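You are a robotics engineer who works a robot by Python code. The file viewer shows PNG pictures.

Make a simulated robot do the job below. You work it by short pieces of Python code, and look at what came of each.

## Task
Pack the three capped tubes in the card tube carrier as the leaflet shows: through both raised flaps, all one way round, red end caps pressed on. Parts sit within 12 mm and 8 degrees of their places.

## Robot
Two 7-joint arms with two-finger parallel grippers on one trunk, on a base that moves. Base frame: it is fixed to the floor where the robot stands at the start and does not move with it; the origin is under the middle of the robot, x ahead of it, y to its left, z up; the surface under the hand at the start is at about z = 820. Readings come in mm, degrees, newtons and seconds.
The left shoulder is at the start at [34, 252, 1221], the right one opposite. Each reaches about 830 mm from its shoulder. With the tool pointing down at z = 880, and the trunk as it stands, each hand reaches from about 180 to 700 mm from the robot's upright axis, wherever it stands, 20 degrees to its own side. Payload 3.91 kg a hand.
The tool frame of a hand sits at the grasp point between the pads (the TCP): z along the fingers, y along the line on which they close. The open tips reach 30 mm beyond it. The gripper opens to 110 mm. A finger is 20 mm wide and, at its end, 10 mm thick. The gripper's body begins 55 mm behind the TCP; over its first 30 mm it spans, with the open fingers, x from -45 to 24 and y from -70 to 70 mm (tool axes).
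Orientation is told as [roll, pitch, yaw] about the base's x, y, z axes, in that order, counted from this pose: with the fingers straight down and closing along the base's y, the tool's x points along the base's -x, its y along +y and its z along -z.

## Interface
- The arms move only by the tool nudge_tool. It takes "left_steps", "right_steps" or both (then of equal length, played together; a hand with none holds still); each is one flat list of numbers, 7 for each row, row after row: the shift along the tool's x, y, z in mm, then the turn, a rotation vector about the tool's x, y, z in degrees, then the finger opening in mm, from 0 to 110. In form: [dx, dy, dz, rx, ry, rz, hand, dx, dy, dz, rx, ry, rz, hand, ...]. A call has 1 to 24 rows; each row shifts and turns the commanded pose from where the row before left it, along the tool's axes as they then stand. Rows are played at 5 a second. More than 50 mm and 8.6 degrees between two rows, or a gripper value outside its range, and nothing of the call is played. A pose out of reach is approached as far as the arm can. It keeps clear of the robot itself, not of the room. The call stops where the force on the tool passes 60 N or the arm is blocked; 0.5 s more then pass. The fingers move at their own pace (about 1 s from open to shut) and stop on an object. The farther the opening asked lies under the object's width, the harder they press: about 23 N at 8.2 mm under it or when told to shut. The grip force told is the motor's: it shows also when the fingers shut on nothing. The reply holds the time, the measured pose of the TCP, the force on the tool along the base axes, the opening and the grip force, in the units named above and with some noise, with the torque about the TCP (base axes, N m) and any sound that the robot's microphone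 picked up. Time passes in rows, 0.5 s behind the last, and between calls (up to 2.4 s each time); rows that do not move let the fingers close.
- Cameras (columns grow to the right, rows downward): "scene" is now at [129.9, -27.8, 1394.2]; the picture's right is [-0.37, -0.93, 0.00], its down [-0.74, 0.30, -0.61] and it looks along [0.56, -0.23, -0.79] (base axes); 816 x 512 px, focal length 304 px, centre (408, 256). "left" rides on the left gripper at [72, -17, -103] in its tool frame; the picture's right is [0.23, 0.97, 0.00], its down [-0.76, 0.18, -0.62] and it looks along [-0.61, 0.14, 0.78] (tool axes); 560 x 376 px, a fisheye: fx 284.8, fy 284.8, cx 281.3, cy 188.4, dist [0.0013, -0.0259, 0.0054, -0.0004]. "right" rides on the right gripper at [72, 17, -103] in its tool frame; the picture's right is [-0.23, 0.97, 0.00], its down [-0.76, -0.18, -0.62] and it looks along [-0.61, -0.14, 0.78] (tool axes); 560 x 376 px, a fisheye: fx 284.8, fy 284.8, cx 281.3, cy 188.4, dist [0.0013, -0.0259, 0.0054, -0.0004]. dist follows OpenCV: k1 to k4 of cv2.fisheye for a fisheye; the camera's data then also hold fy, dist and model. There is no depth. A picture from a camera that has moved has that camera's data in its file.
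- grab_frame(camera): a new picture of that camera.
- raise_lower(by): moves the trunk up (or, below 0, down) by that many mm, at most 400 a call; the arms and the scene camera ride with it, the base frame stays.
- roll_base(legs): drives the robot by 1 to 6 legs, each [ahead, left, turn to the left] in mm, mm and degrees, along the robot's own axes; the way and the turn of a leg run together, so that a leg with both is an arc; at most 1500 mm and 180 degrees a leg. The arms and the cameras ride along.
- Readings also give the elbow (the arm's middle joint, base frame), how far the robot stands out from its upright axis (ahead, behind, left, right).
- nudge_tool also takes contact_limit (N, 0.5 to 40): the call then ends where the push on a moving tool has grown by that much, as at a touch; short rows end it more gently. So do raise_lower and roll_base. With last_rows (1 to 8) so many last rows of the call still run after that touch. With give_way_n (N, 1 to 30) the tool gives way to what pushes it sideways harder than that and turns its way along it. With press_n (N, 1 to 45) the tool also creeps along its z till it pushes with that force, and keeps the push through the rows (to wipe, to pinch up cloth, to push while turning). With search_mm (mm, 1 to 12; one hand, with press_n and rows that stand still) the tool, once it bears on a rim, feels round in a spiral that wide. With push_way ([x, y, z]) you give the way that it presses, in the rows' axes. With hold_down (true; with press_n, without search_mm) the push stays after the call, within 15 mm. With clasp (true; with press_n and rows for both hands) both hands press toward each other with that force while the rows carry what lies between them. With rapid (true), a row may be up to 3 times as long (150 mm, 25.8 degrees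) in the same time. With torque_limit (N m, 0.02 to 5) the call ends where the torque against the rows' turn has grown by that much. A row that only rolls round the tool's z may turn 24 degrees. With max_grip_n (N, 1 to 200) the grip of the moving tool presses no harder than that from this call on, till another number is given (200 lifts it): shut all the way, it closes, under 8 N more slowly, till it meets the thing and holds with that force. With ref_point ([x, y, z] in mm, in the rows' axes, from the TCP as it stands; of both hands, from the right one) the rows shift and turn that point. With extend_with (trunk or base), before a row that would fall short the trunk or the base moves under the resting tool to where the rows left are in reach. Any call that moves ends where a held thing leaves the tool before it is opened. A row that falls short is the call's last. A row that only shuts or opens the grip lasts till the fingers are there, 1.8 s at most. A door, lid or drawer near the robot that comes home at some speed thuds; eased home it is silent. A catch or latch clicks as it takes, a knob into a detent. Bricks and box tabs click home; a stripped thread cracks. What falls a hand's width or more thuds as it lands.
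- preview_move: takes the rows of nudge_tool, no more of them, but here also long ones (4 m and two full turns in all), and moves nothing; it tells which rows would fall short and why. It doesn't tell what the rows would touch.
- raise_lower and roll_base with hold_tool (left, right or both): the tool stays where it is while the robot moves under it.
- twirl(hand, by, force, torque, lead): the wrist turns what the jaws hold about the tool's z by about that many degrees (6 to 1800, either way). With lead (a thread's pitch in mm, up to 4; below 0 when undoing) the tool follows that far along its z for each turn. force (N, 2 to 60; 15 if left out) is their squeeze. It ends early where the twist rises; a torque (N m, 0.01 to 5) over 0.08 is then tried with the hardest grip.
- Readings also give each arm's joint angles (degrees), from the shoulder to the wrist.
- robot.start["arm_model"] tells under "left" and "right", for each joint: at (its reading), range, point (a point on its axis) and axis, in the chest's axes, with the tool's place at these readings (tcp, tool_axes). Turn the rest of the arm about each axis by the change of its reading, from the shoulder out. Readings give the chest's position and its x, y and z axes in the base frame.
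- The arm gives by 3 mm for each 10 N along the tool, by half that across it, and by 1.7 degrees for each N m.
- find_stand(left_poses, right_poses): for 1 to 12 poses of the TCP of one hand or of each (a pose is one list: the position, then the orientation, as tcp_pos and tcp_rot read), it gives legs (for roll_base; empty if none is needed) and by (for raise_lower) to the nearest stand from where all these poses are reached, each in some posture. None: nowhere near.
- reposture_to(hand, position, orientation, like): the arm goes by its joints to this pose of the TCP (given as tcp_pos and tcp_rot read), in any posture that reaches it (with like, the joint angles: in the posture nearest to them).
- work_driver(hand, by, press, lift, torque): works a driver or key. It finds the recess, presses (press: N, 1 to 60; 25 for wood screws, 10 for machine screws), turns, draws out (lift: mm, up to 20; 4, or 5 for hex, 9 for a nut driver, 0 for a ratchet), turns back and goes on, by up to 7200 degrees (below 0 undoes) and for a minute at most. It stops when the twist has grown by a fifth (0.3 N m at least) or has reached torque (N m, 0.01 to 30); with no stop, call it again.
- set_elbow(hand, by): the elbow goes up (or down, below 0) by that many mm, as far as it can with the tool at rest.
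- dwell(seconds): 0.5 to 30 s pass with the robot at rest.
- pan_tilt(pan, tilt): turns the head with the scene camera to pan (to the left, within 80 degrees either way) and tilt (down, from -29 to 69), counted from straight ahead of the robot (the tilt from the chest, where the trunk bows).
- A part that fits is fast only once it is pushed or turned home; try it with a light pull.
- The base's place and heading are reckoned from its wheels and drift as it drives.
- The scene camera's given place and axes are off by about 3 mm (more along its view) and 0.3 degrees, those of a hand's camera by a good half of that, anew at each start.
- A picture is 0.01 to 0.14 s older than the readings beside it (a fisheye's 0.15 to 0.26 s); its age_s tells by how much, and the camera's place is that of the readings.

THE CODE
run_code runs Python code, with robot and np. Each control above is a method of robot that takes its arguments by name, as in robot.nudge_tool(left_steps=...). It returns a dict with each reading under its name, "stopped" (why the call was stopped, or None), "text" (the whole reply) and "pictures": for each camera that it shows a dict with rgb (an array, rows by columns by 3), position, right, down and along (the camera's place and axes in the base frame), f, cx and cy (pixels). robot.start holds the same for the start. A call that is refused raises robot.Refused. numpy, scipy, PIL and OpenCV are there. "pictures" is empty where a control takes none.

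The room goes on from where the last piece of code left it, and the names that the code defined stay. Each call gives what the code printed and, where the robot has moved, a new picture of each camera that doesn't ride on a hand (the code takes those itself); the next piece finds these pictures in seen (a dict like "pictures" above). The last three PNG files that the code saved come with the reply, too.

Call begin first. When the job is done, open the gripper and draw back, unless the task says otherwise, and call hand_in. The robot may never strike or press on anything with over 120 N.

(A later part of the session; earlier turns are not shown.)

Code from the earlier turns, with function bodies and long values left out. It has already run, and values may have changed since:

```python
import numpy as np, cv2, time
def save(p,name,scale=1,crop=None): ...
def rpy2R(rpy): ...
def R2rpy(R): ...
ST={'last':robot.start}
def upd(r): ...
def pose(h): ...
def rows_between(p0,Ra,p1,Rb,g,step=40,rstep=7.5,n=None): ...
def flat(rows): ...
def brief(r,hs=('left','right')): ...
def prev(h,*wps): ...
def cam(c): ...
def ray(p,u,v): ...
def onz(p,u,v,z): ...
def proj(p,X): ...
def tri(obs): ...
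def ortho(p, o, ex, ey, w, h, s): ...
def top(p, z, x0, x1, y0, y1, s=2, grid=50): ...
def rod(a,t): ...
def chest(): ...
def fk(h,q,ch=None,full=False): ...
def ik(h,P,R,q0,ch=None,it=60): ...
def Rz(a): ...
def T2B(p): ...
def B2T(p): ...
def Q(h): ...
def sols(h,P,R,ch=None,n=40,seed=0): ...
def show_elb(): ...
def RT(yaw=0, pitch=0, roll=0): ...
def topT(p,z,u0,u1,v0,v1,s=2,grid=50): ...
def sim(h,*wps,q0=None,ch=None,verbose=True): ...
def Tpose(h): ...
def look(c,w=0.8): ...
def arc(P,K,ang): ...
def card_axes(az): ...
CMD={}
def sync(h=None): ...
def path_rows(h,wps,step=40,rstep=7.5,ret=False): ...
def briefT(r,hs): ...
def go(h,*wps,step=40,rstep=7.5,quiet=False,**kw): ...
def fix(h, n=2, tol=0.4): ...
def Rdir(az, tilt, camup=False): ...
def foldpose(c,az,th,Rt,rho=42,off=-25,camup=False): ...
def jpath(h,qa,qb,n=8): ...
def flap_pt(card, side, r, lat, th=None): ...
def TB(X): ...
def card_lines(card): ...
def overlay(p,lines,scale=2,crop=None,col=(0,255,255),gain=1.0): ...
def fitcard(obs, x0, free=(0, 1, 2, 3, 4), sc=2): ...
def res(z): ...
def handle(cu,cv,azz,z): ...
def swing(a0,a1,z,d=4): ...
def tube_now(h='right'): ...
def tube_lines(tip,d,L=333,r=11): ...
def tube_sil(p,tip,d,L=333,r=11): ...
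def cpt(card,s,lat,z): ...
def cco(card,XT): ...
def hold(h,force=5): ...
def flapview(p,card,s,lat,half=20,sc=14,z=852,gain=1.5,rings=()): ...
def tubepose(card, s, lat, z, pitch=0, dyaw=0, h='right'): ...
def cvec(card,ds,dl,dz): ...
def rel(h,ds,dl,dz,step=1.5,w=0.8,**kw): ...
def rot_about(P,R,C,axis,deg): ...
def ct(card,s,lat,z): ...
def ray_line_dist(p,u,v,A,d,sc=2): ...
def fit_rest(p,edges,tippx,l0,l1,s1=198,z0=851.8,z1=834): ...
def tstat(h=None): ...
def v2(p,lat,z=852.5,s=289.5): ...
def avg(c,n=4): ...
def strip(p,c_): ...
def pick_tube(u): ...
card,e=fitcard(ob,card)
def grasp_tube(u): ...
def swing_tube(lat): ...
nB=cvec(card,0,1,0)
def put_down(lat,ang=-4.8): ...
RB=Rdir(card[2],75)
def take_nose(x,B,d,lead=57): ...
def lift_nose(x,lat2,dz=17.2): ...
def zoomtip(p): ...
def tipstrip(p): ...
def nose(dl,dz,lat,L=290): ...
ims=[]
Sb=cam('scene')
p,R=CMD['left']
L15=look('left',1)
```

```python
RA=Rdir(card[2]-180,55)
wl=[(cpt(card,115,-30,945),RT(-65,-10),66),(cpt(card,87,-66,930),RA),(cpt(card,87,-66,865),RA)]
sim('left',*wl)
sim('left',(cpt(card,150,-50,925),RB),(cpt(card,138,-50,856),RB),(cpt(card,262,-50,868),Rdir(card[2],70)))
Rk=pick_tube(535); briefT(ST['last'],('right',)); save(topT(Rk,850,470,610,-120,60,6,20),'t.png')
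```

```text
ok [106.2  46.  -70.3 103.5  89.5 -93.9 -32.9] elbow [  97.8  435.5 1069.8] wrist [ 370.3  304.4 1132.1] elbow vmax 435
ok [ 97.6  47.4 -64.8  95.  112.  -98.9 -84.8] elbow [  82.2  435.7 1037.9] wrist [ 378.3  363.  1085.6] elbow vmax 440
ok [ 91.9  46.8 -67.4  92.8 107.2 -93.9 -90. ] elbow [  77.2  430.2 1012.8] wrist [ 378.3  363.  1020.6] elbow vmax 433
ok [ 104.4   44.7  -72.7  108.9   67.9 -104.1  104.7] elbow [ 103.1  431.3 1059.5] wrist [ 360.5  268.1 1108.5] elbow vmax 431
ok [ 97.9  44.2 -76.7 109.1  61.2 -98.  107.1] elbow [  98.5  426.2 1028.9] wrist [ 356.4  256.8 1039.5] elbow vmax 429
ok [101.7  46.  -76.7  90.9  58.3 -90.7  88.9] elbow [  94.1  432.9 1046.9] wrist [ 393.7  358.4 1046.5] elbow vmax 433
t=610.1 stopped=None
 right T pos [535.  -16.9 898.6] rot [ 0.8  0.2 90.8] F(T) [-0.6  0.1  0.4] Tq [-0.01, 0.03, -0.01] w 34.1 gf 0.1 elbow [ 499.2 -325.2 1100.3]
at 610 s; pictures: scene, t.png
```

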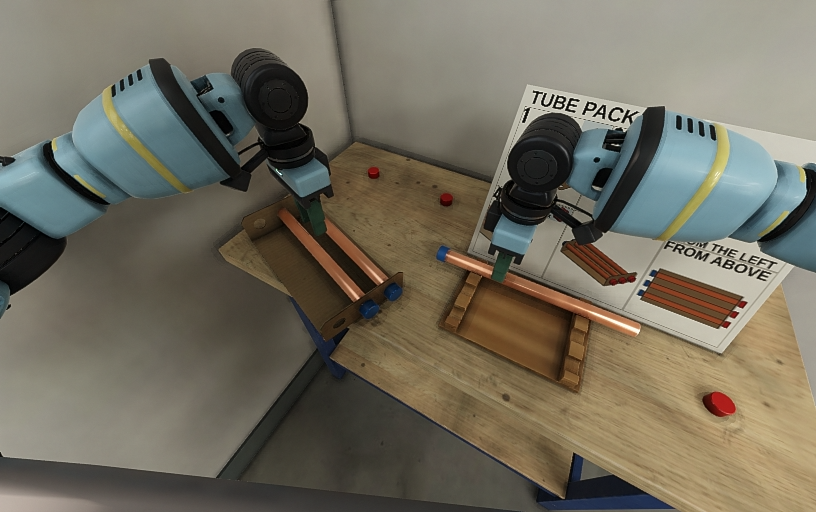

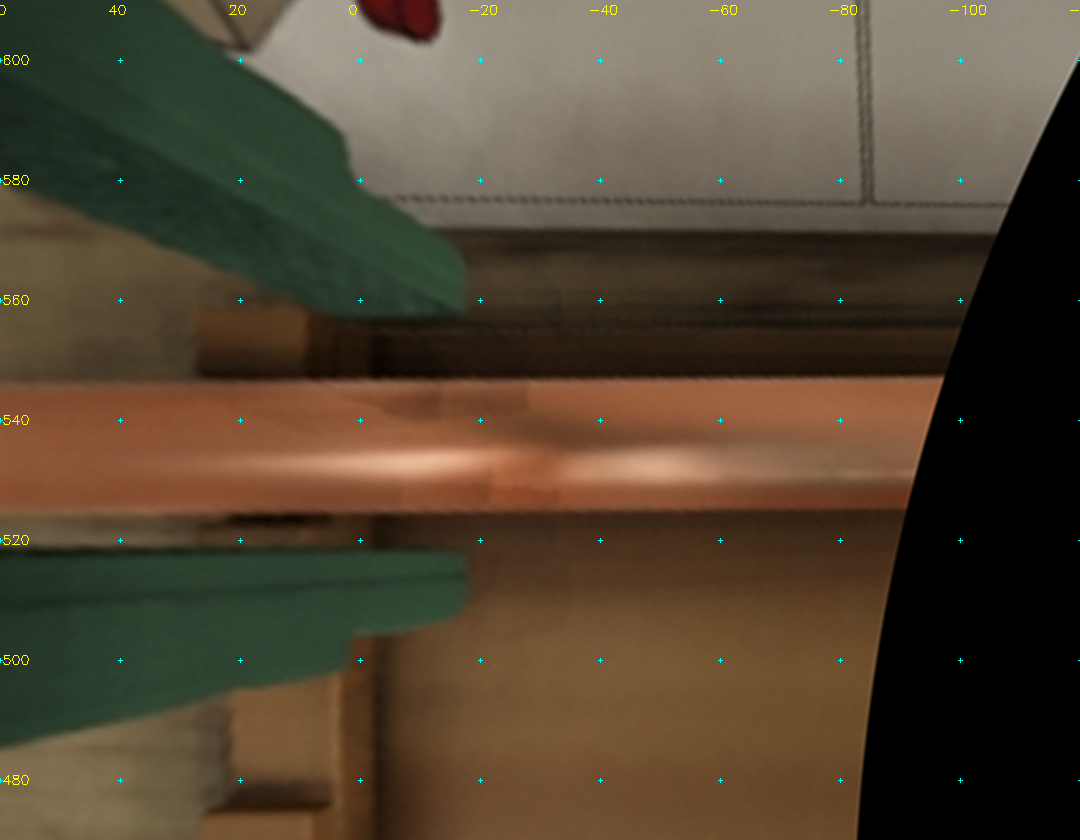

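```python
TUBE=grasp_tube(535.5); HAND='right'
go('right',(T2B([520,-16,935]),RT(90)),step=8,quiet=True)
go('right',(T2B([435,-16,950]),RT(90)),(T2B([350,-40,950]),RT(170)),(cpt(card,-250,0,950),RT(card[2]+180)),step=15,rstep=5)
Rr=look('right'); save(overlay(Rr,tube_sil(Rr,*tube_now()),gain=1.3),'r.png')
La=cam('left'); save(La,'l.png',2)
prev('right',tubepose(card,-30,-50,925),tubepose(card,-30,-50,862),tubepose(card,195,-50,851))
```

```text
t=613.0 stopped=None
 right T pos [538.2 -15.1 864.6] rot [-0.3  0.2 90.2] F(T) [-0.5 -0.6 -0.5] Tq [0.01, -0.02, 0.02] w 34.1 gf 0.1 elbow [ 498.3 -318.  1087.4]
t=615.2 stopped=None
 right T pos [538.1 -14.9 865. ] rot [-0.3  0.2 90.2] F(T) [-1.2  0.5  1.1] Tq [0.03, 0.05, -0.01] w 21.1 gf 22.7 elbow [ 497.6 -321.7 1086.1]
t=617.0 stopped=None
 right T pos [536.7 -16.1 899. ] rot [-0.4  0.1 90.2] F(T) [ 0.4 -1.2 -1.7] Tq [0.07, -0.02, -0.03] w 21.1 gf 23.3 elbow [ 499.8 -320.6 1100.7]
t=618.0 stopped=None
 right T pos [536.8 -16.2 898.5] rot [-0.3  0.1 90.2] F(T) [ 0.6 -0.6 -2.3] Tq [0.05, -0.01, -0.03] w 21.1 gf 23.4 elbow [ 497.6 -324.3 1099.6]
t=628.0 stopped=None
 right T pos [286.8 -77.  945.5] rot [   0.5   -0.1 -110.5] F(T) [ 0.1 -0.1 -2.1] Tq [-0.07, 0.03, 0.04] w 21.1 gf 23.0 elbow [ 500.3 -298.5 1122. ]
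every row is in reach
at 629 s; pictures: scene, r.png, l.png
```

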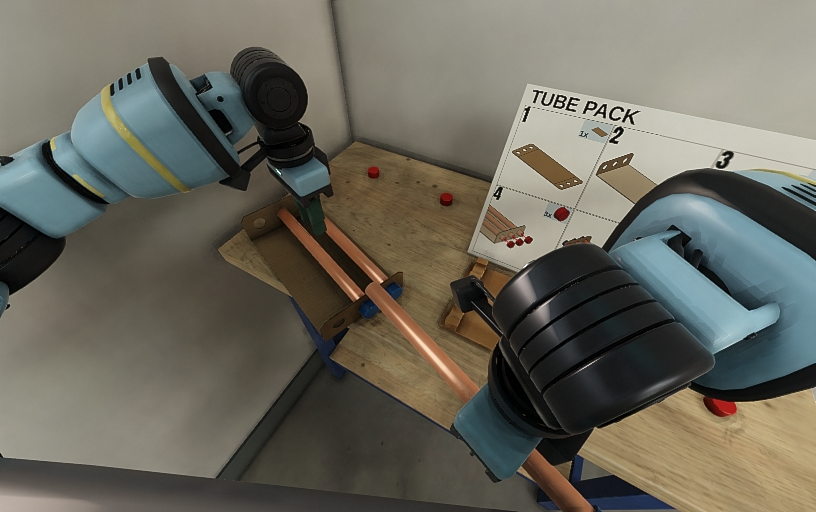

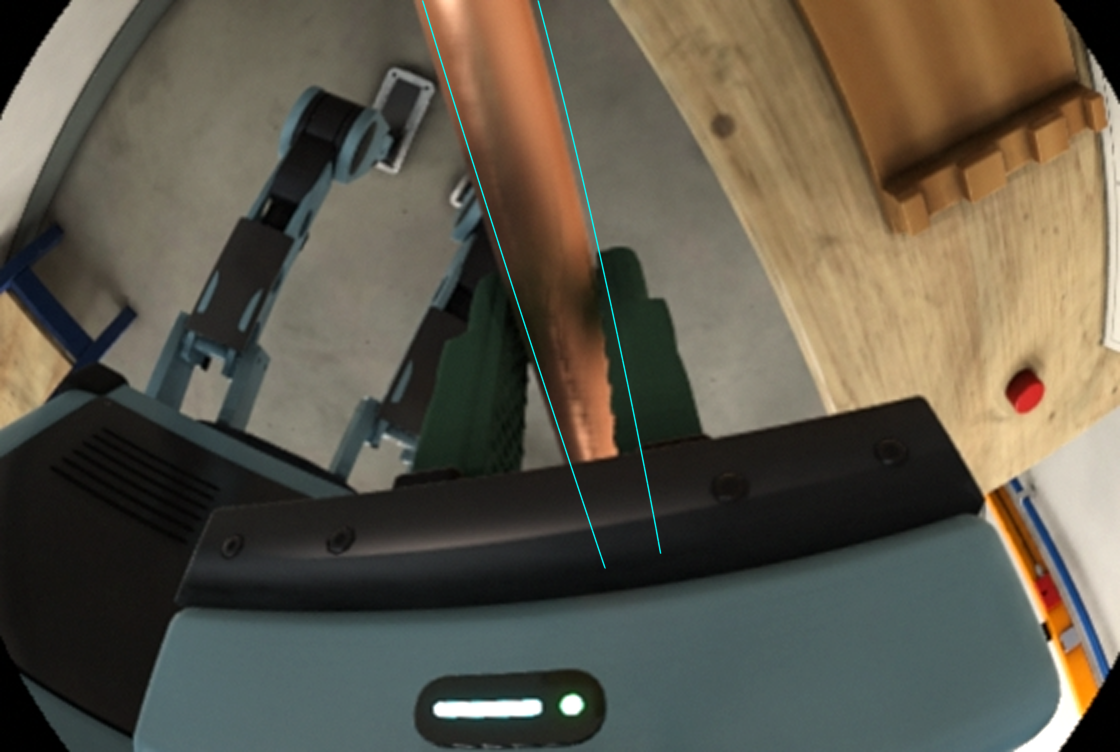

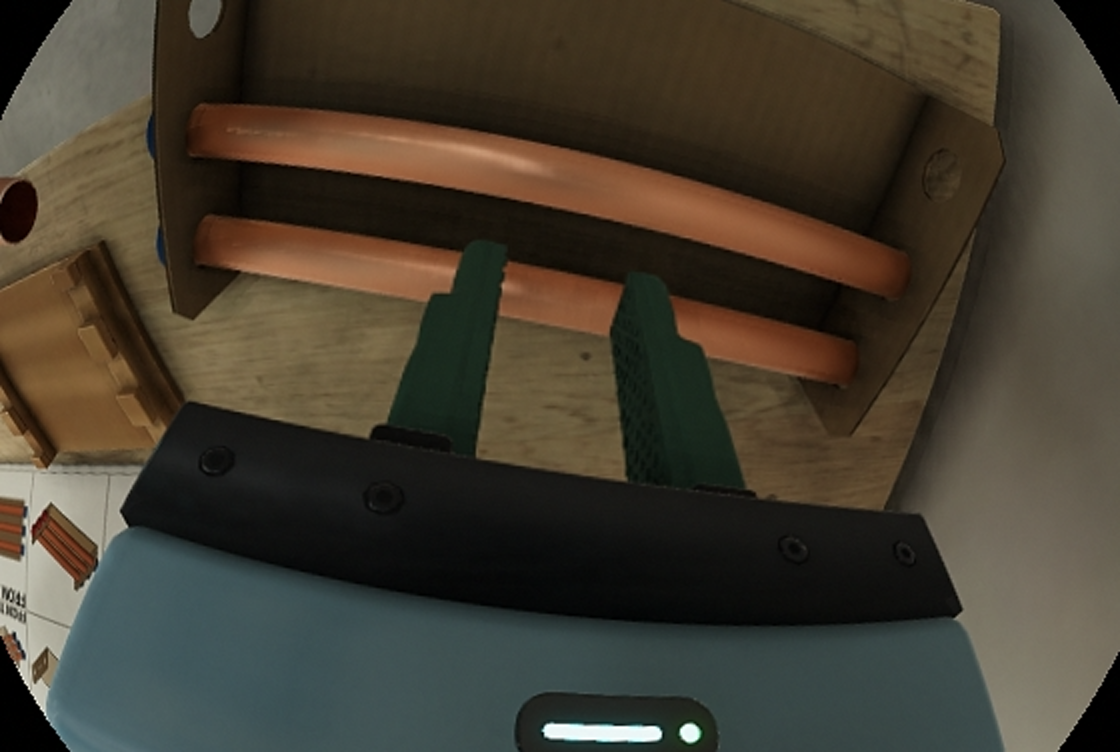

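```python
go('right',tubepose(card,-40,-10,890),step=8,quiet=True)
go('right',tubepose(card,-32,-50,864),step=5,contact_limit=4); upd(robot.dwell(seconds=1)); tstat()
wl=[(cpt(card,115,-25,945),RT(-65,-10),66),(cpt(card,90,-55,930),RA),(cpt(card,87,-66,905),RA),(cpt(card,87,-66,865),RA)]
go('left',*wl[:2],step=12,rstep=5); upd(robot.dwell(seconds=.6)); go('left',wl[2],step=5)
L13=look('left'); save(overlay(L13,card_lines(card)+tube_sil(L13,*tube_now()),gain=1.3),'l.png')
```

```text
t=632.8 stopped=None
 right T pos [239.3 -61.4 877.2] rot [   0.5   -0.1 -110.7] F(T) [-0.3  0.2 -2.2] Tq [-0.05, 0.04, 0.0] w 21.1 gf 23.1 elbow [ 489.7 -242.1 1066.2]
tip [-30.5 -48.  860.3] at flap1 [-47.7 860.3] F s,l,z [-0.1  0.3 -1.9] Tq n -0.08 z -0.01 chest [1.9, -113.4, 1126.1]
t=638.4 stopped=None
 left T pos [353.  260.9 930.2] rot [   0.3  -35.1 -110.6] F(T) [-0.3  0.1  0.3] Tq [-0.02, 0.01, 0.04] w 66.1 gf 0.0 elbow [  91.8  432.3 1037. ]
t=640.7 stopped=None
 left T pos [340.9 262.3 906. ] rot [   0.2  -35.1 -110.4] F(T) [-0.3  0.9 -0.4] Tq [0.02, 0.02, -0.02] w 66.1 gf 0.0 elbow [  81.2  434.9 1028.8]
at 641 s; pictures: scene, l.png
```

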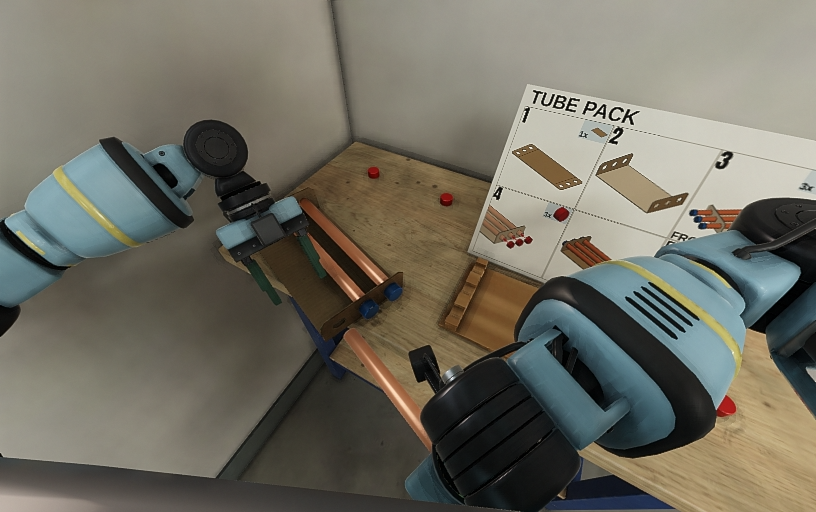

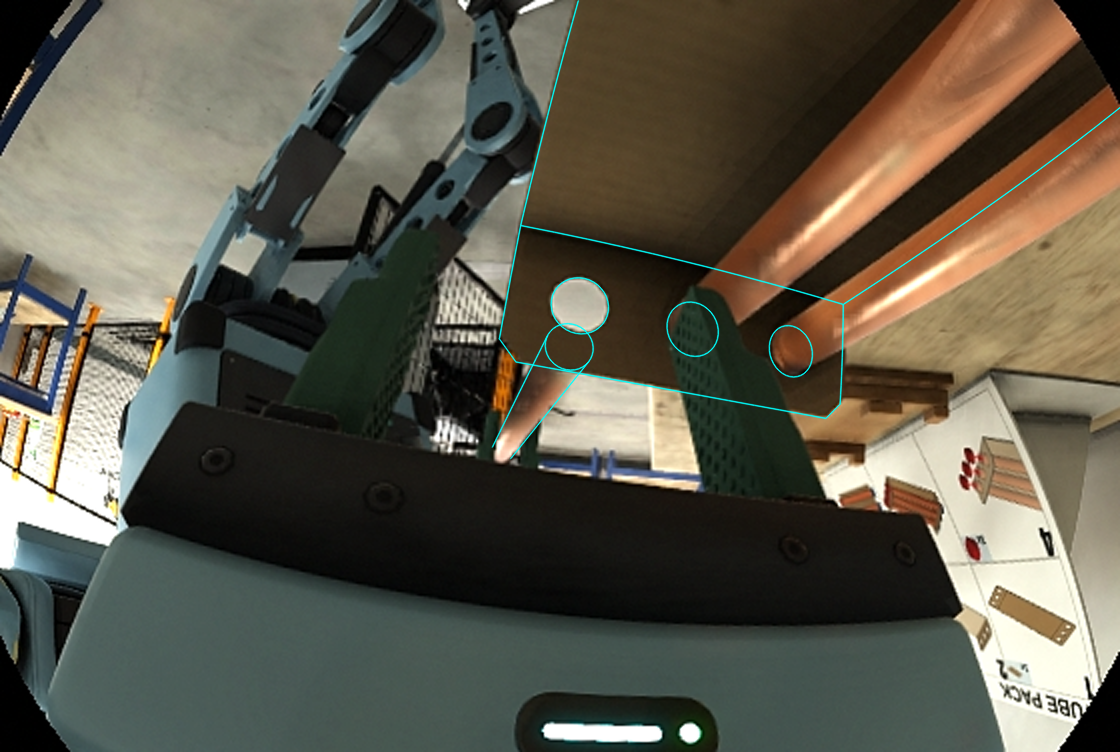

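```python
go('left',(cpt(card,87,-66.5,865),RA),step=3,contact_limit=3,quiet=True); upd(robot.dwell(seconds=.6))
go('left',(cpt(card,87,-66.5,849),RA),step=1.5,contact_limit=2.5); hold('left',4)
sync('right')
go('right',tubepose(card,-13,-49,851.5),step=2,contact_limit=3); r=upd(robot.dwell(seconds=1)); tstat()
L13=avg('left'); save(overlay(L13,card_lines(card)+tube_sil(L13,*tube_now()),gain=1.3),'l.png'); save(flapview(L13,card,-3.5,-50),'f.png')
```

```text
t=648.0 stopped=stopped in row 11 (left hand): the force on the tool changed by as much as was asked; the commanded pose now lies on the row's line, as far along as the tool got
 left T pos [341.1 260.8 853. ] rot [   0.2  -35.1 -110.5] F(T) [-0.7  0.   1.2] Tq [0.0, 0.01, 0.0] w 66.1 gf 0.0 elbow [  77.6  429.4 1007.3]
t=650.0 stopped=None
 left T pos [341.1 260.8 852.7] rot [   0.6  -35.2 -110.7] F(T) [-1.   1.3  4.4] Tq [-0.11, -0.01, 0.06] w 65.8 gf 0.1 elbow [  74.8  427.8 1006.9]
t=652.5 stopped=None
 right T pos [244.6 -45.2 867.3] rot [   0.1    0.2 -110.1] F(T) [-0.1 -0.3 -2.2] Tq [-0.05, 0.07, -0.02] w 21.1 gf 23.1 elbow [ 485.4 -240.  1064.6]
tip [-13.2 -51.  852.3] at flap1 [-51.  852.3] F s,l,z [-1.1  0.3 -1.6] Tq n -0.07 z 0.02 chest [1.7, -113.9, 1126.4]
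at 654 s; pictures: scene, l.png, f.png
```

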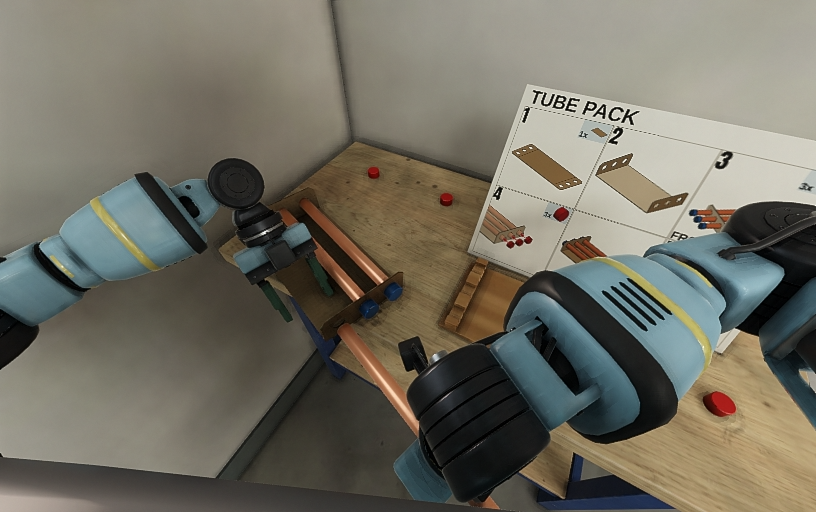

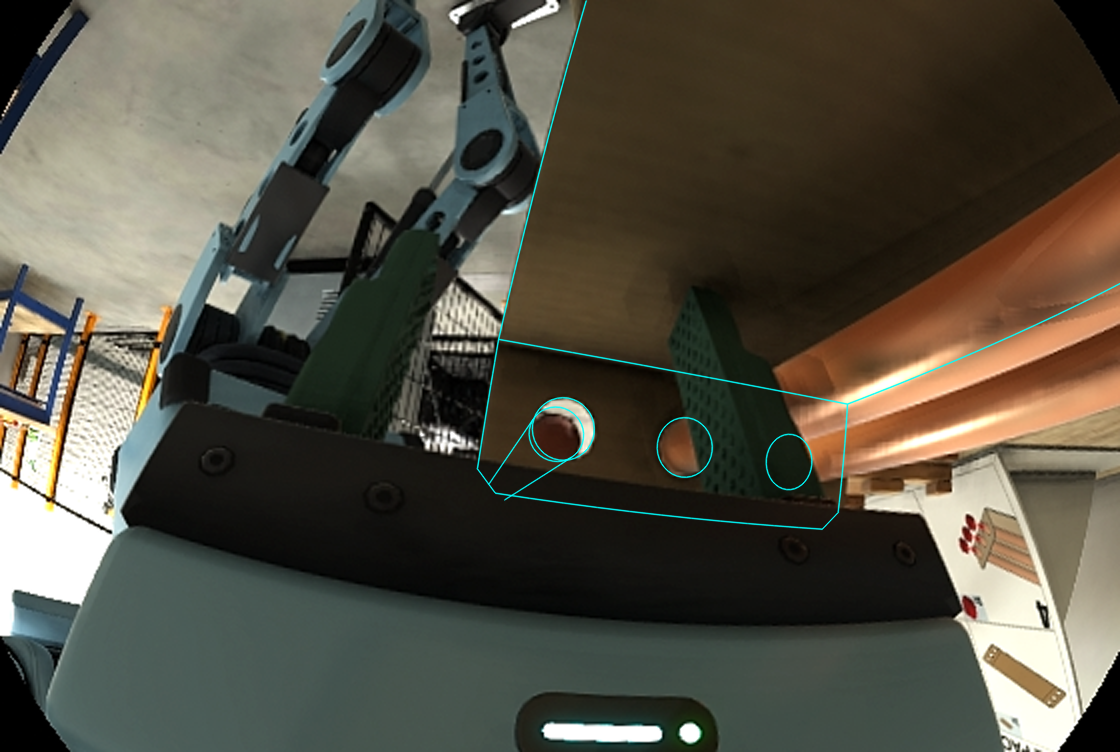

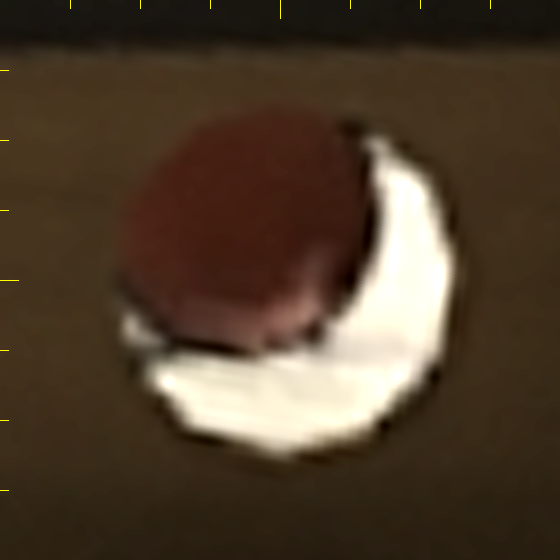

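```python
rel('right',5.5,1.9,-3.0,step=1); tstat()
L13=avg('left'); save(flapview(L13,card,-3.5,-49.8,z=852,rings=[(0,0,12.2,(0,255,255))]),'f.png')
```

```text
tip [ -7.6 -47.4 850.3] at flap1 [-47.4 850.3] F s,l,z [-0.6 -0.4 -2.2] Tq n -0.06 z 0.03 chest [1.7, -113.9, 1126.4]
at 656 s; pictures: scene, f.png
```

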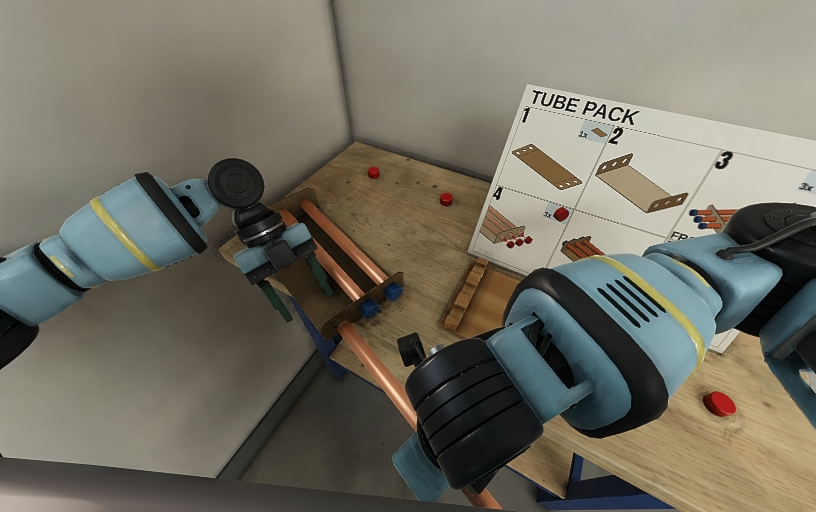

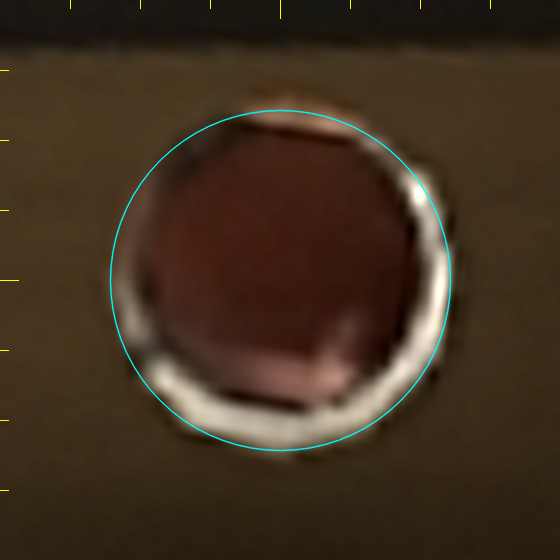

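```python
ims=[]
for k in ((3,-0.5,0.1),(4,0,0),(7,0,0)):
    rel('right',*k,step=0.7); tstat(); ims.append(flapview(avg('left',2),card,-3.5,-49.8,z=852,rings=[(0,0,12.2,(0,255,255))]))
save(np.hstack(ims),'f.png')
```

```text
tip [ -4.2 -48.  850.5] at flap1 [-48.  850.5] F s,l,z [ 1.2 -0.1 -1.5] Tq n -0.09 z 0.01 chest [1.7, -113.9, 1126.4]
tip [  0.3 -47.  848.9] at flap1 [-47.  848.9] F s,l,z [ 0.2 -0.4 -1.6] Tq n -0.09 z -0.01 chest [1.7, -114.0, 1126.4]
tip [  6.  -46.7 848.9] at flap1 [-46.7 848.9] F s,l,z [-2.2  0.7 -1.9] Tq n -0.18 z -0.02 chest [1.6, -114.0, 1126.4]
at 664 s; pictures: scene, f.png
```

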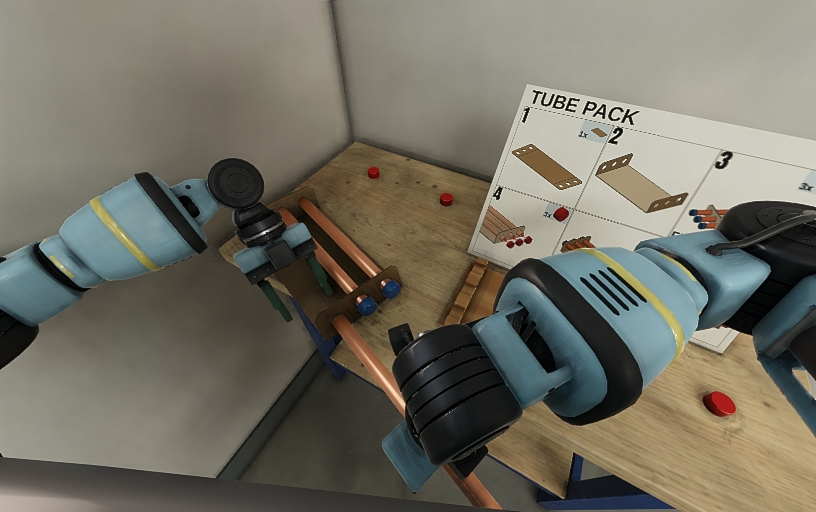

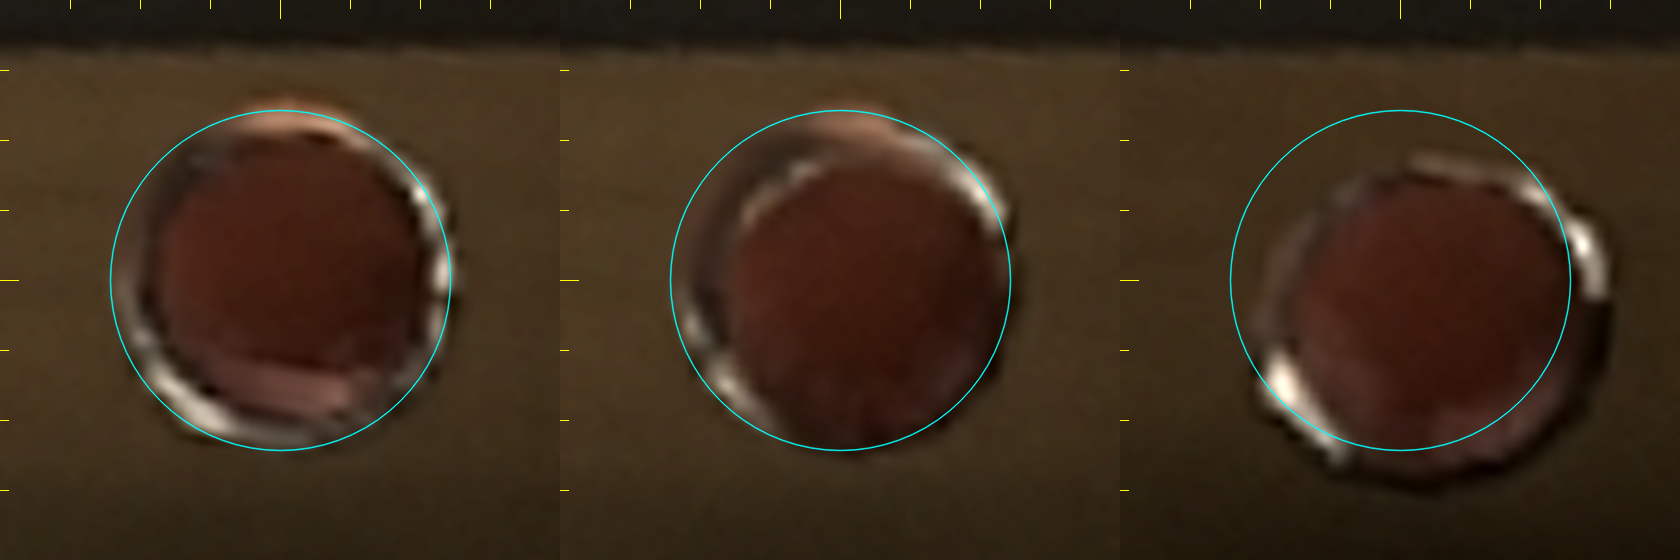

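```python
ims=[]
for k in ((-4,0,0),(-4,0,0),(-3,0,0.8)):
    rel('right',*k,step=0.7); tstat(); Lb=avg('left',2); ims.append(flapview(Lb,card,-3.5,-49.8,z=852,rings=[(0,0,12.2,(0,255,255))]))
save(np.hstack(ims),'f.png')
Sb=cam('scene'); save(overlay(Sb,card_lines(card),scale=5,crop=(220,180,470,370)),'s.png'); briefT(ST['last'],('left',))
```

```text
tip [  2.4 -47.9 848.9] at flap1 [-47.9 848.9] F s,l,z [-0.6 -0.  -1.4] Tq n -0.10 z -0.01 chest [1.8, -113.9, 1126.4]
tip [ -1.7 -48.6 849.7] at flap1 [-48.6 849.7] F s,l,z [ 0.3 -0.3 -1.9] Tq n -0.09 z -0.01 chest [1.8, -113.9, 1126.4]
tip [ -4.6 -48.6 850.1] at flap1 [-48.6 850.1] F s,l,z [ 0.1  0.6 -1.6] Tq n -0.04 z 0.00 chest [1.8, -113.9, 1126.4]
t=669.9 stopped=None
 left T pos [341.6 260.9 852.6] rot [   0.7  -35.1 -110.7] F(T) [-0.7  0.3  3.6] Tq [-0.14, -0.09, 0.0] w 66.1 gf 0.1 elbow [  74.8  427.8 1006.9]
at 670 s; pictures: scene, f.png, s.png
```

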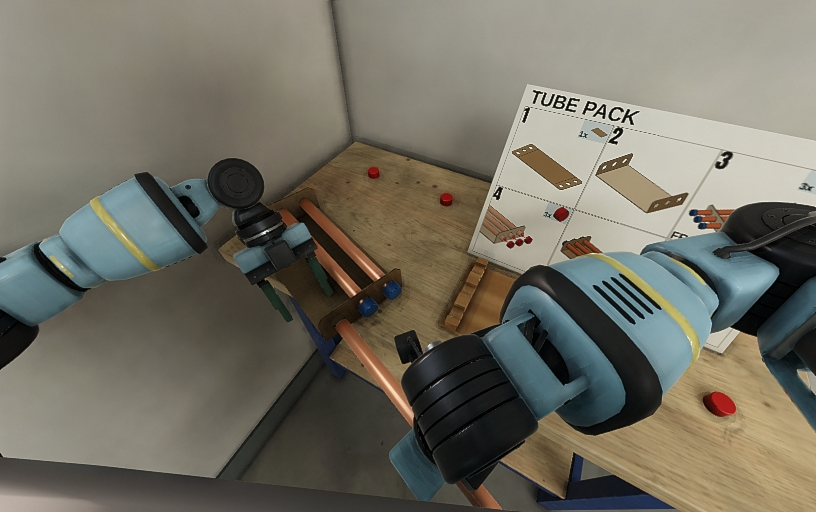

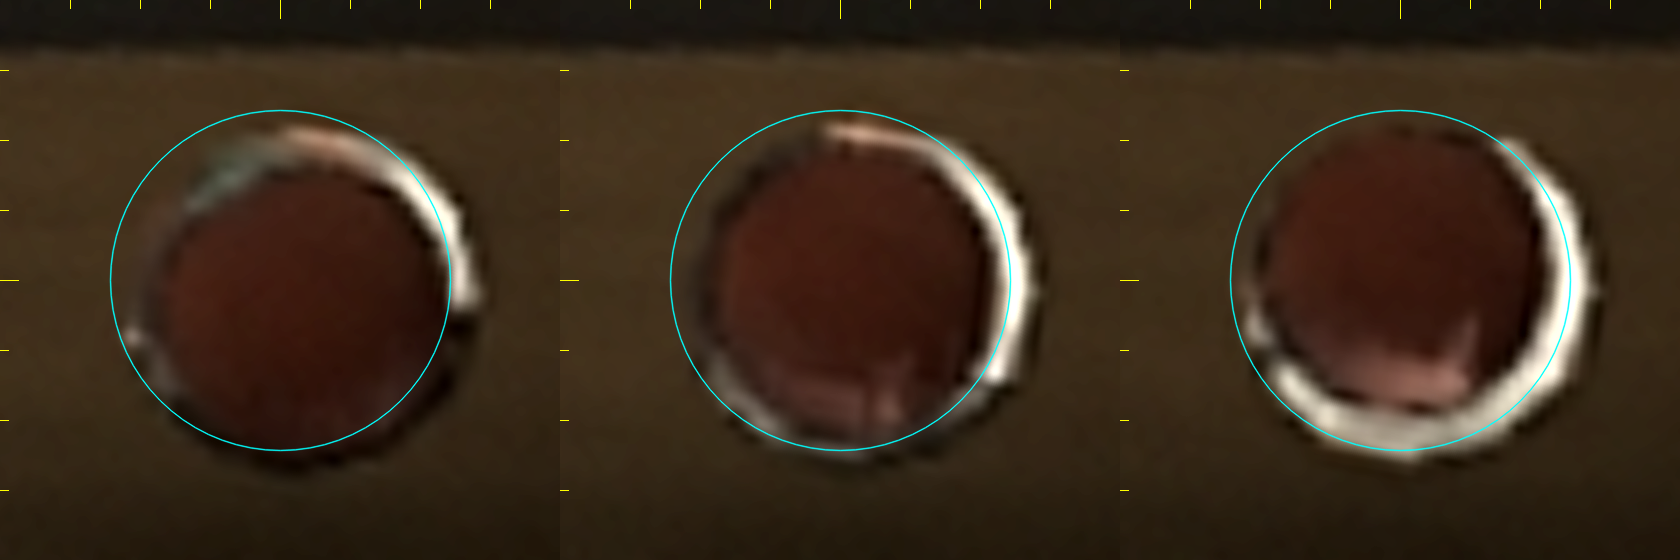

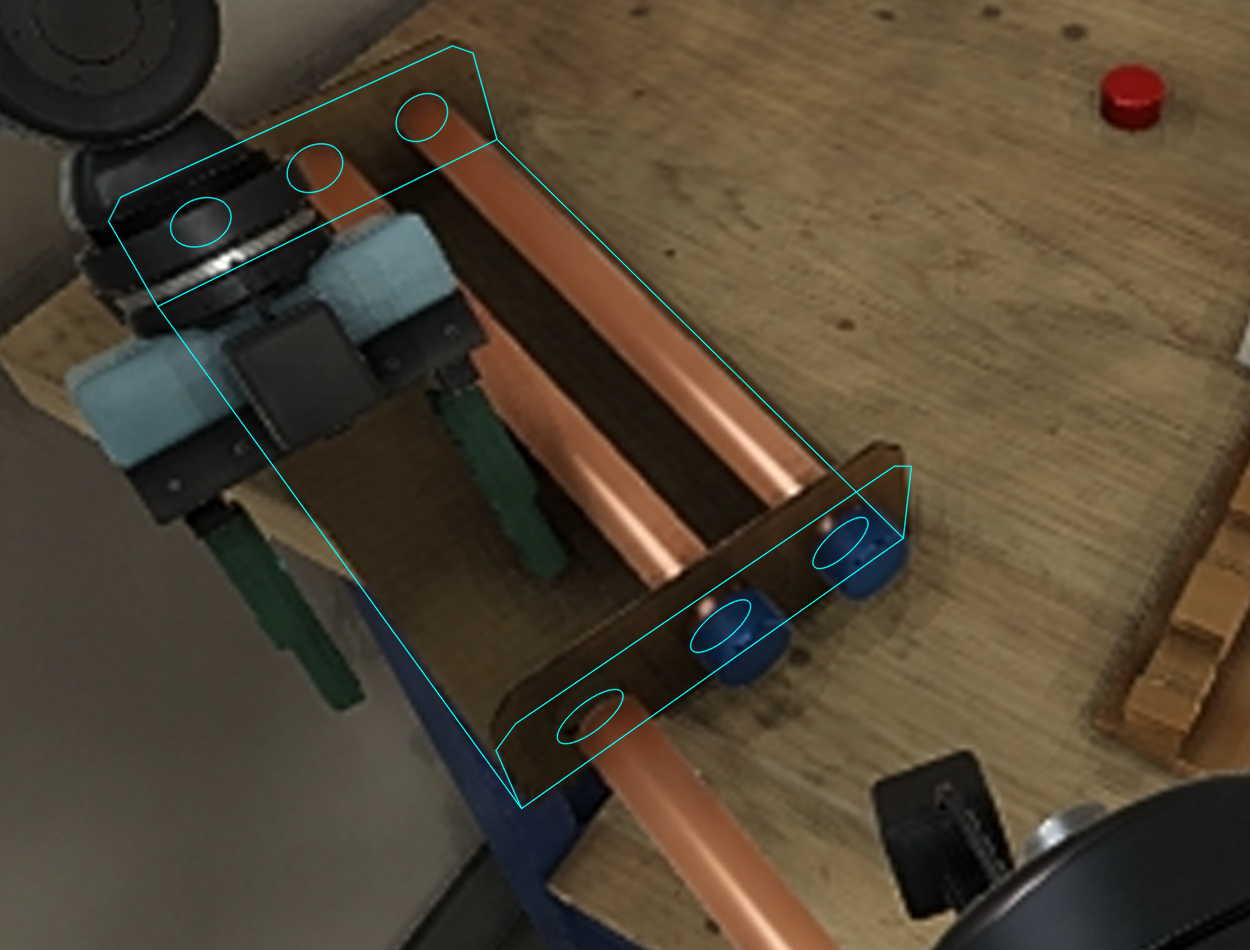

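```python
ims=[]
for k in ((2.5,0,0),(2.5,0,0),(2.5,0,0)):
    rel('right',*k,step=0.7); tstat(); Lb=avg('left',2); ims.append(flapview(Lb,card,-3.5,-48.6,z=851.3,rings=[(0,0,12.4,(0,255,255))]))
save(np.hstack(ims),'f.png')
```

```text
tip [ -3.2 -47.9 852. ] at flap1 [-47.9 852. ] F s,l,z [ 0.1  0.  -1.4] Tq n -0.04 z 0.02 chest [1.8, -113.9, 1126.4]
tip [ -1.4 -48.7 850.4] at flap1 [-48.7 850.4] F s,l,z [-0.6 -0.3 -1.2] Tq n -0.07 z 0.00 chest [1.8, -113.9, 1126.4]
tip [  1.6 -48.5 849.2] at flap1 [-48.5 849.2] F s,l,z [-0.2  0.4 -1.1] Tq n -0.07 z 0.02 chest [1.8, -113.9, 1126.4]
at 675 s; pictures: scene, f.png
```

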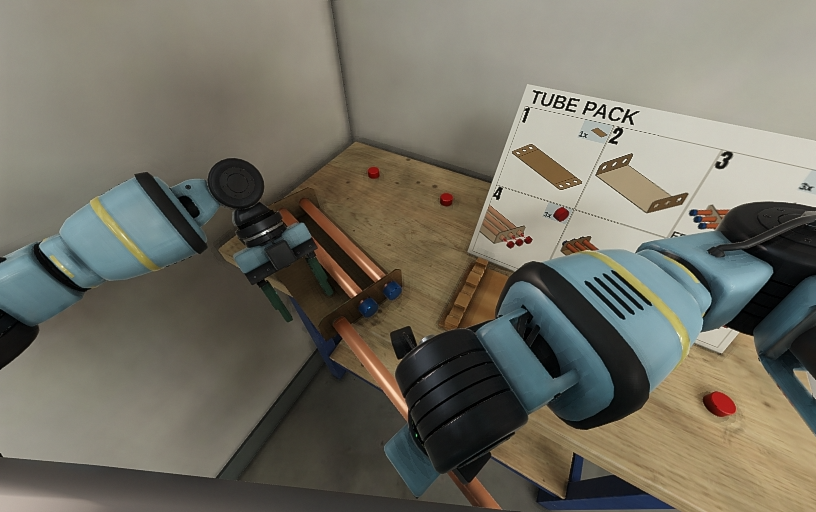

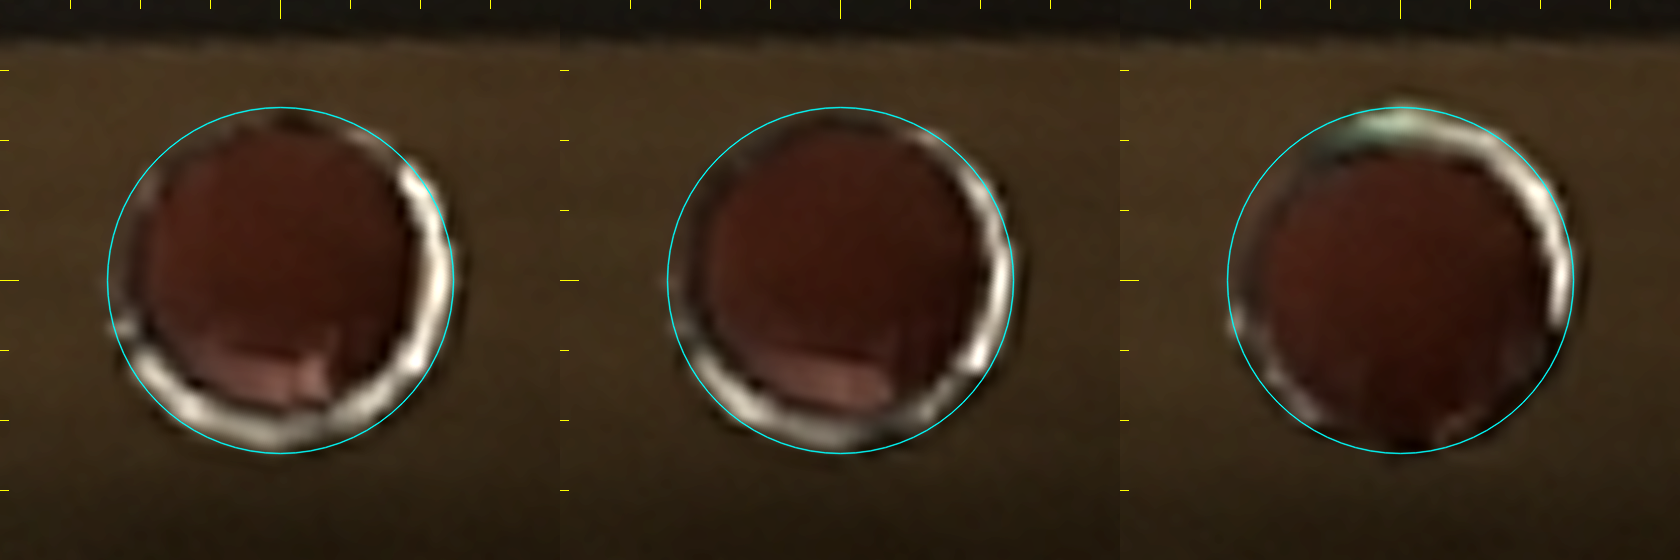

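```python
La=avg('left',2)
save(flapview(La,card,-3.5,-48.6,z=851.3,rings=[(0,0,12.4,(0,255,255))]),'f.png')
save(overlay(La,card_lines(card),gain=1.3),'l.png')
save(overlay(cam('scene'),[],scale=2),'s.png')
tstat()
```

```text
tip [  1.6 -48.5 849.2] at flap1 [-48.5 849.2] F s,l,z [-0.2  0.4 -1.1] Tq n -0.07 z 0.02 chest [1.8, -113.9, 1126.4]
at 675 s; pictures: f.png, l.png, s.png
```

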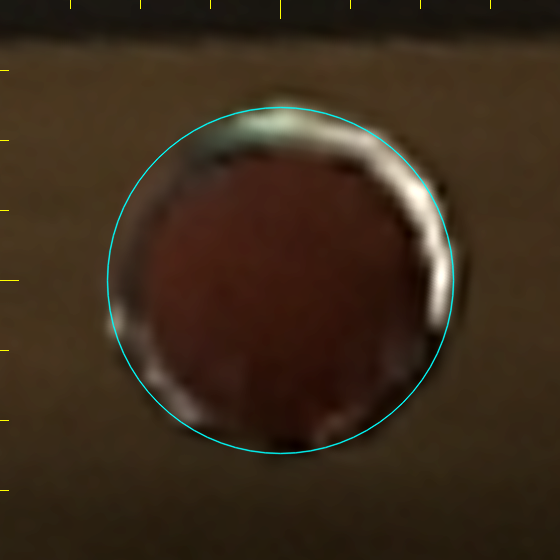

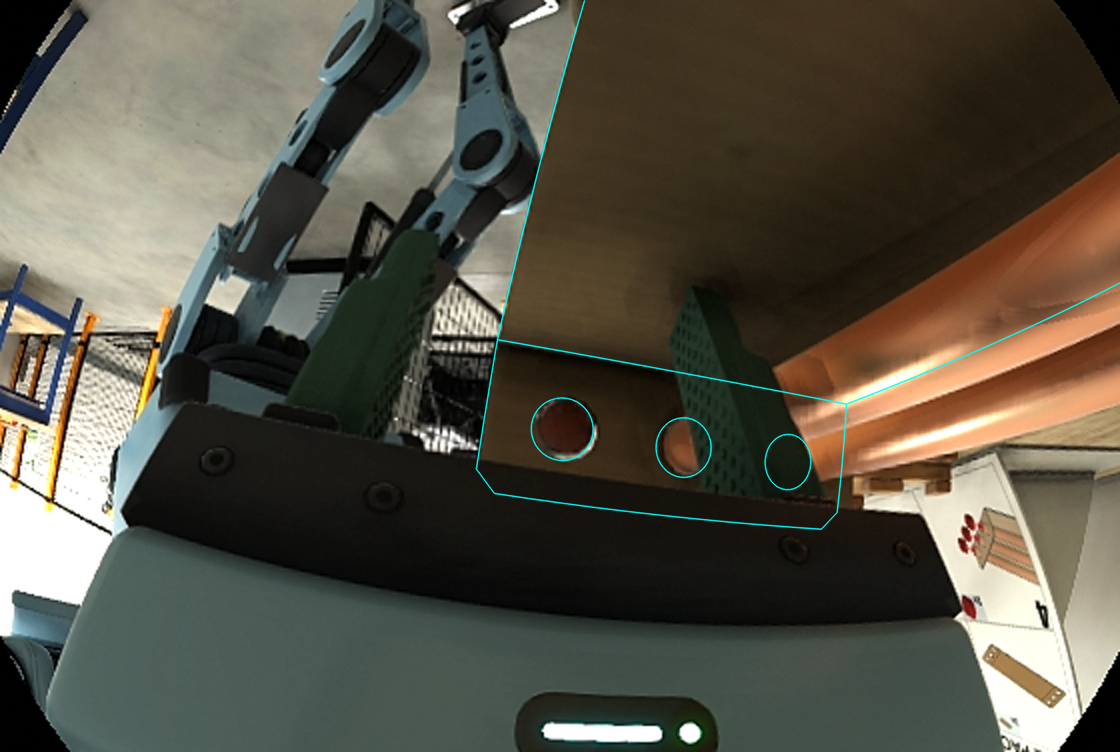

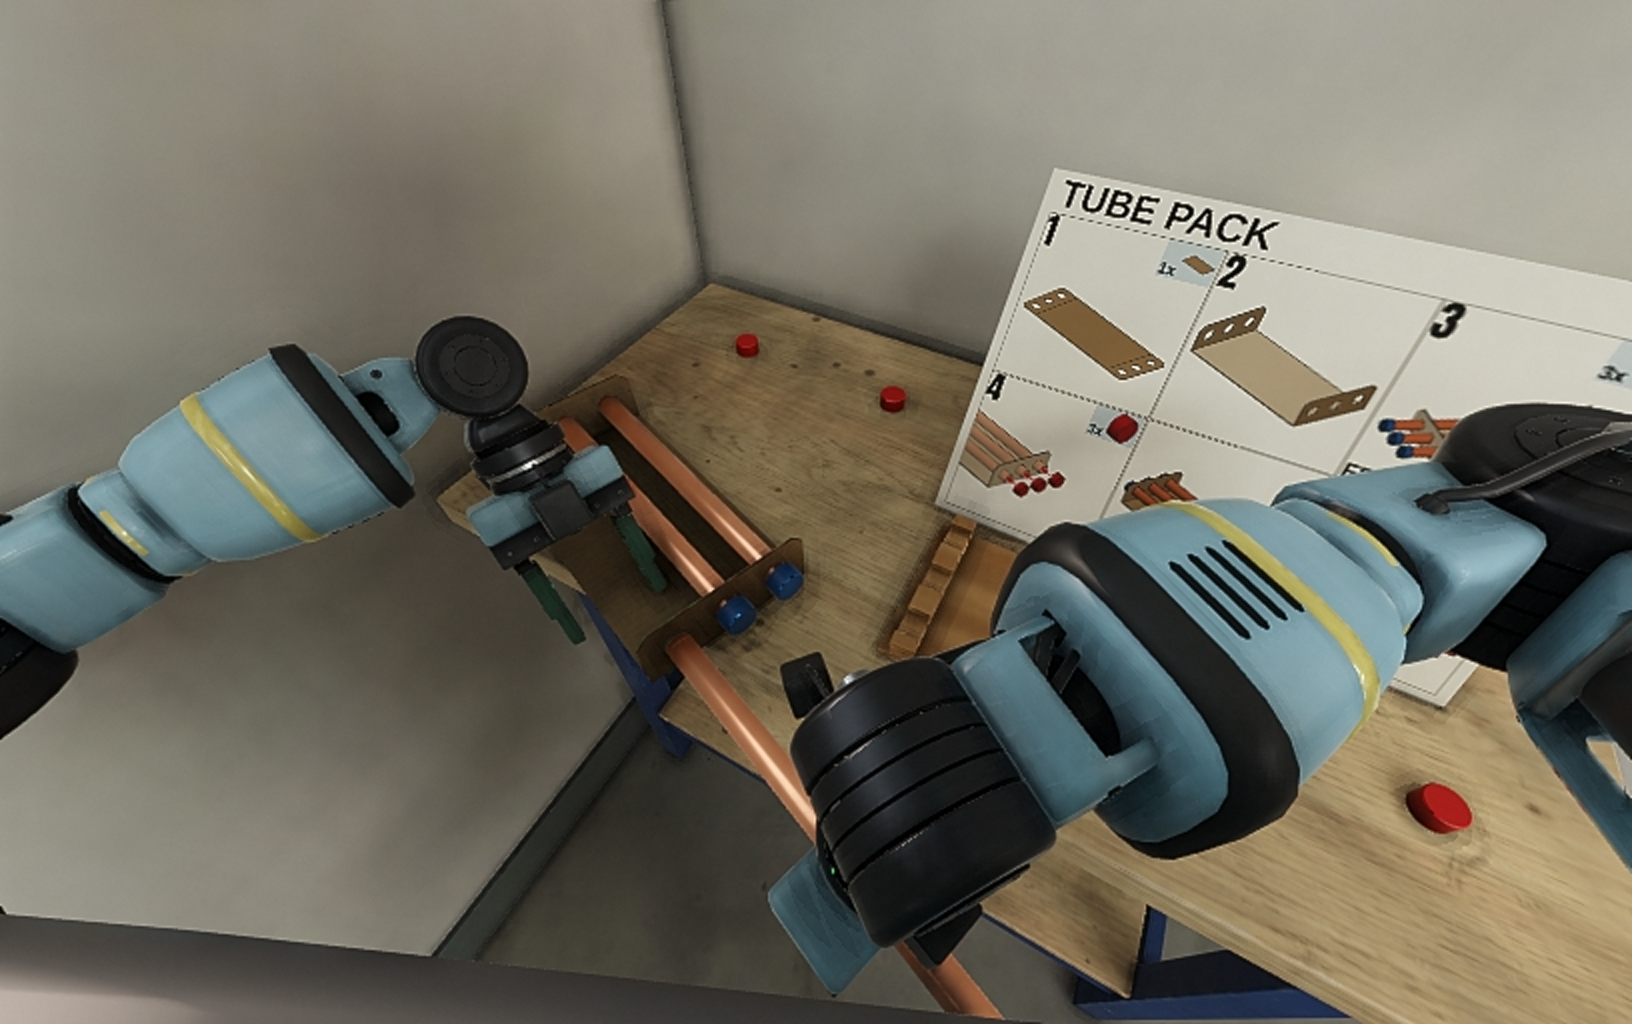

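```python
def fv(): return flapview(avg('left',2),card,-3.5,-48.6,z=851.3,rings=[(0,0,12.4,(0,255,255))],sc=10)
ims=[]
rel('right',-1.5,0,0,step=0.8); rel('right',0,0.2,0.9,step=0.5); tstat(); ims.append(fv())
rel('right',2.5,0,0,step=0.8); tstat(); ims.append(fv())
rel('right',2,0,0,step=0.8); tstat(); ims.append(fv())
save(np.hstack(ims),'f.png')
```

```text
tip [  0.  -48.  850.2] at flap1 [-48.  850.2] F s,l,z [-0.1  0.4 -2.4] Tq n -0.06 z -0.01 chest [1.8, -113.9, 1126.4]
tip [  2.3 -47.2 850.5] at flap1 [-47.2 850.5] F s,l,z [-0.1 -0.5 -2.7] Tq n -0.07 z 0.00 chest [1.8, -113.9, 1126.4]
tip [  5.  -47.5 851. ] at flap1 [-47.5 851. ] F s,l,z [ 0.4 -0.1 -2.3] Tq n -0.07 z -0.02 chest [1.8, -113.9, 1126.4]
at 682 s; pictures: scene, f.png
```

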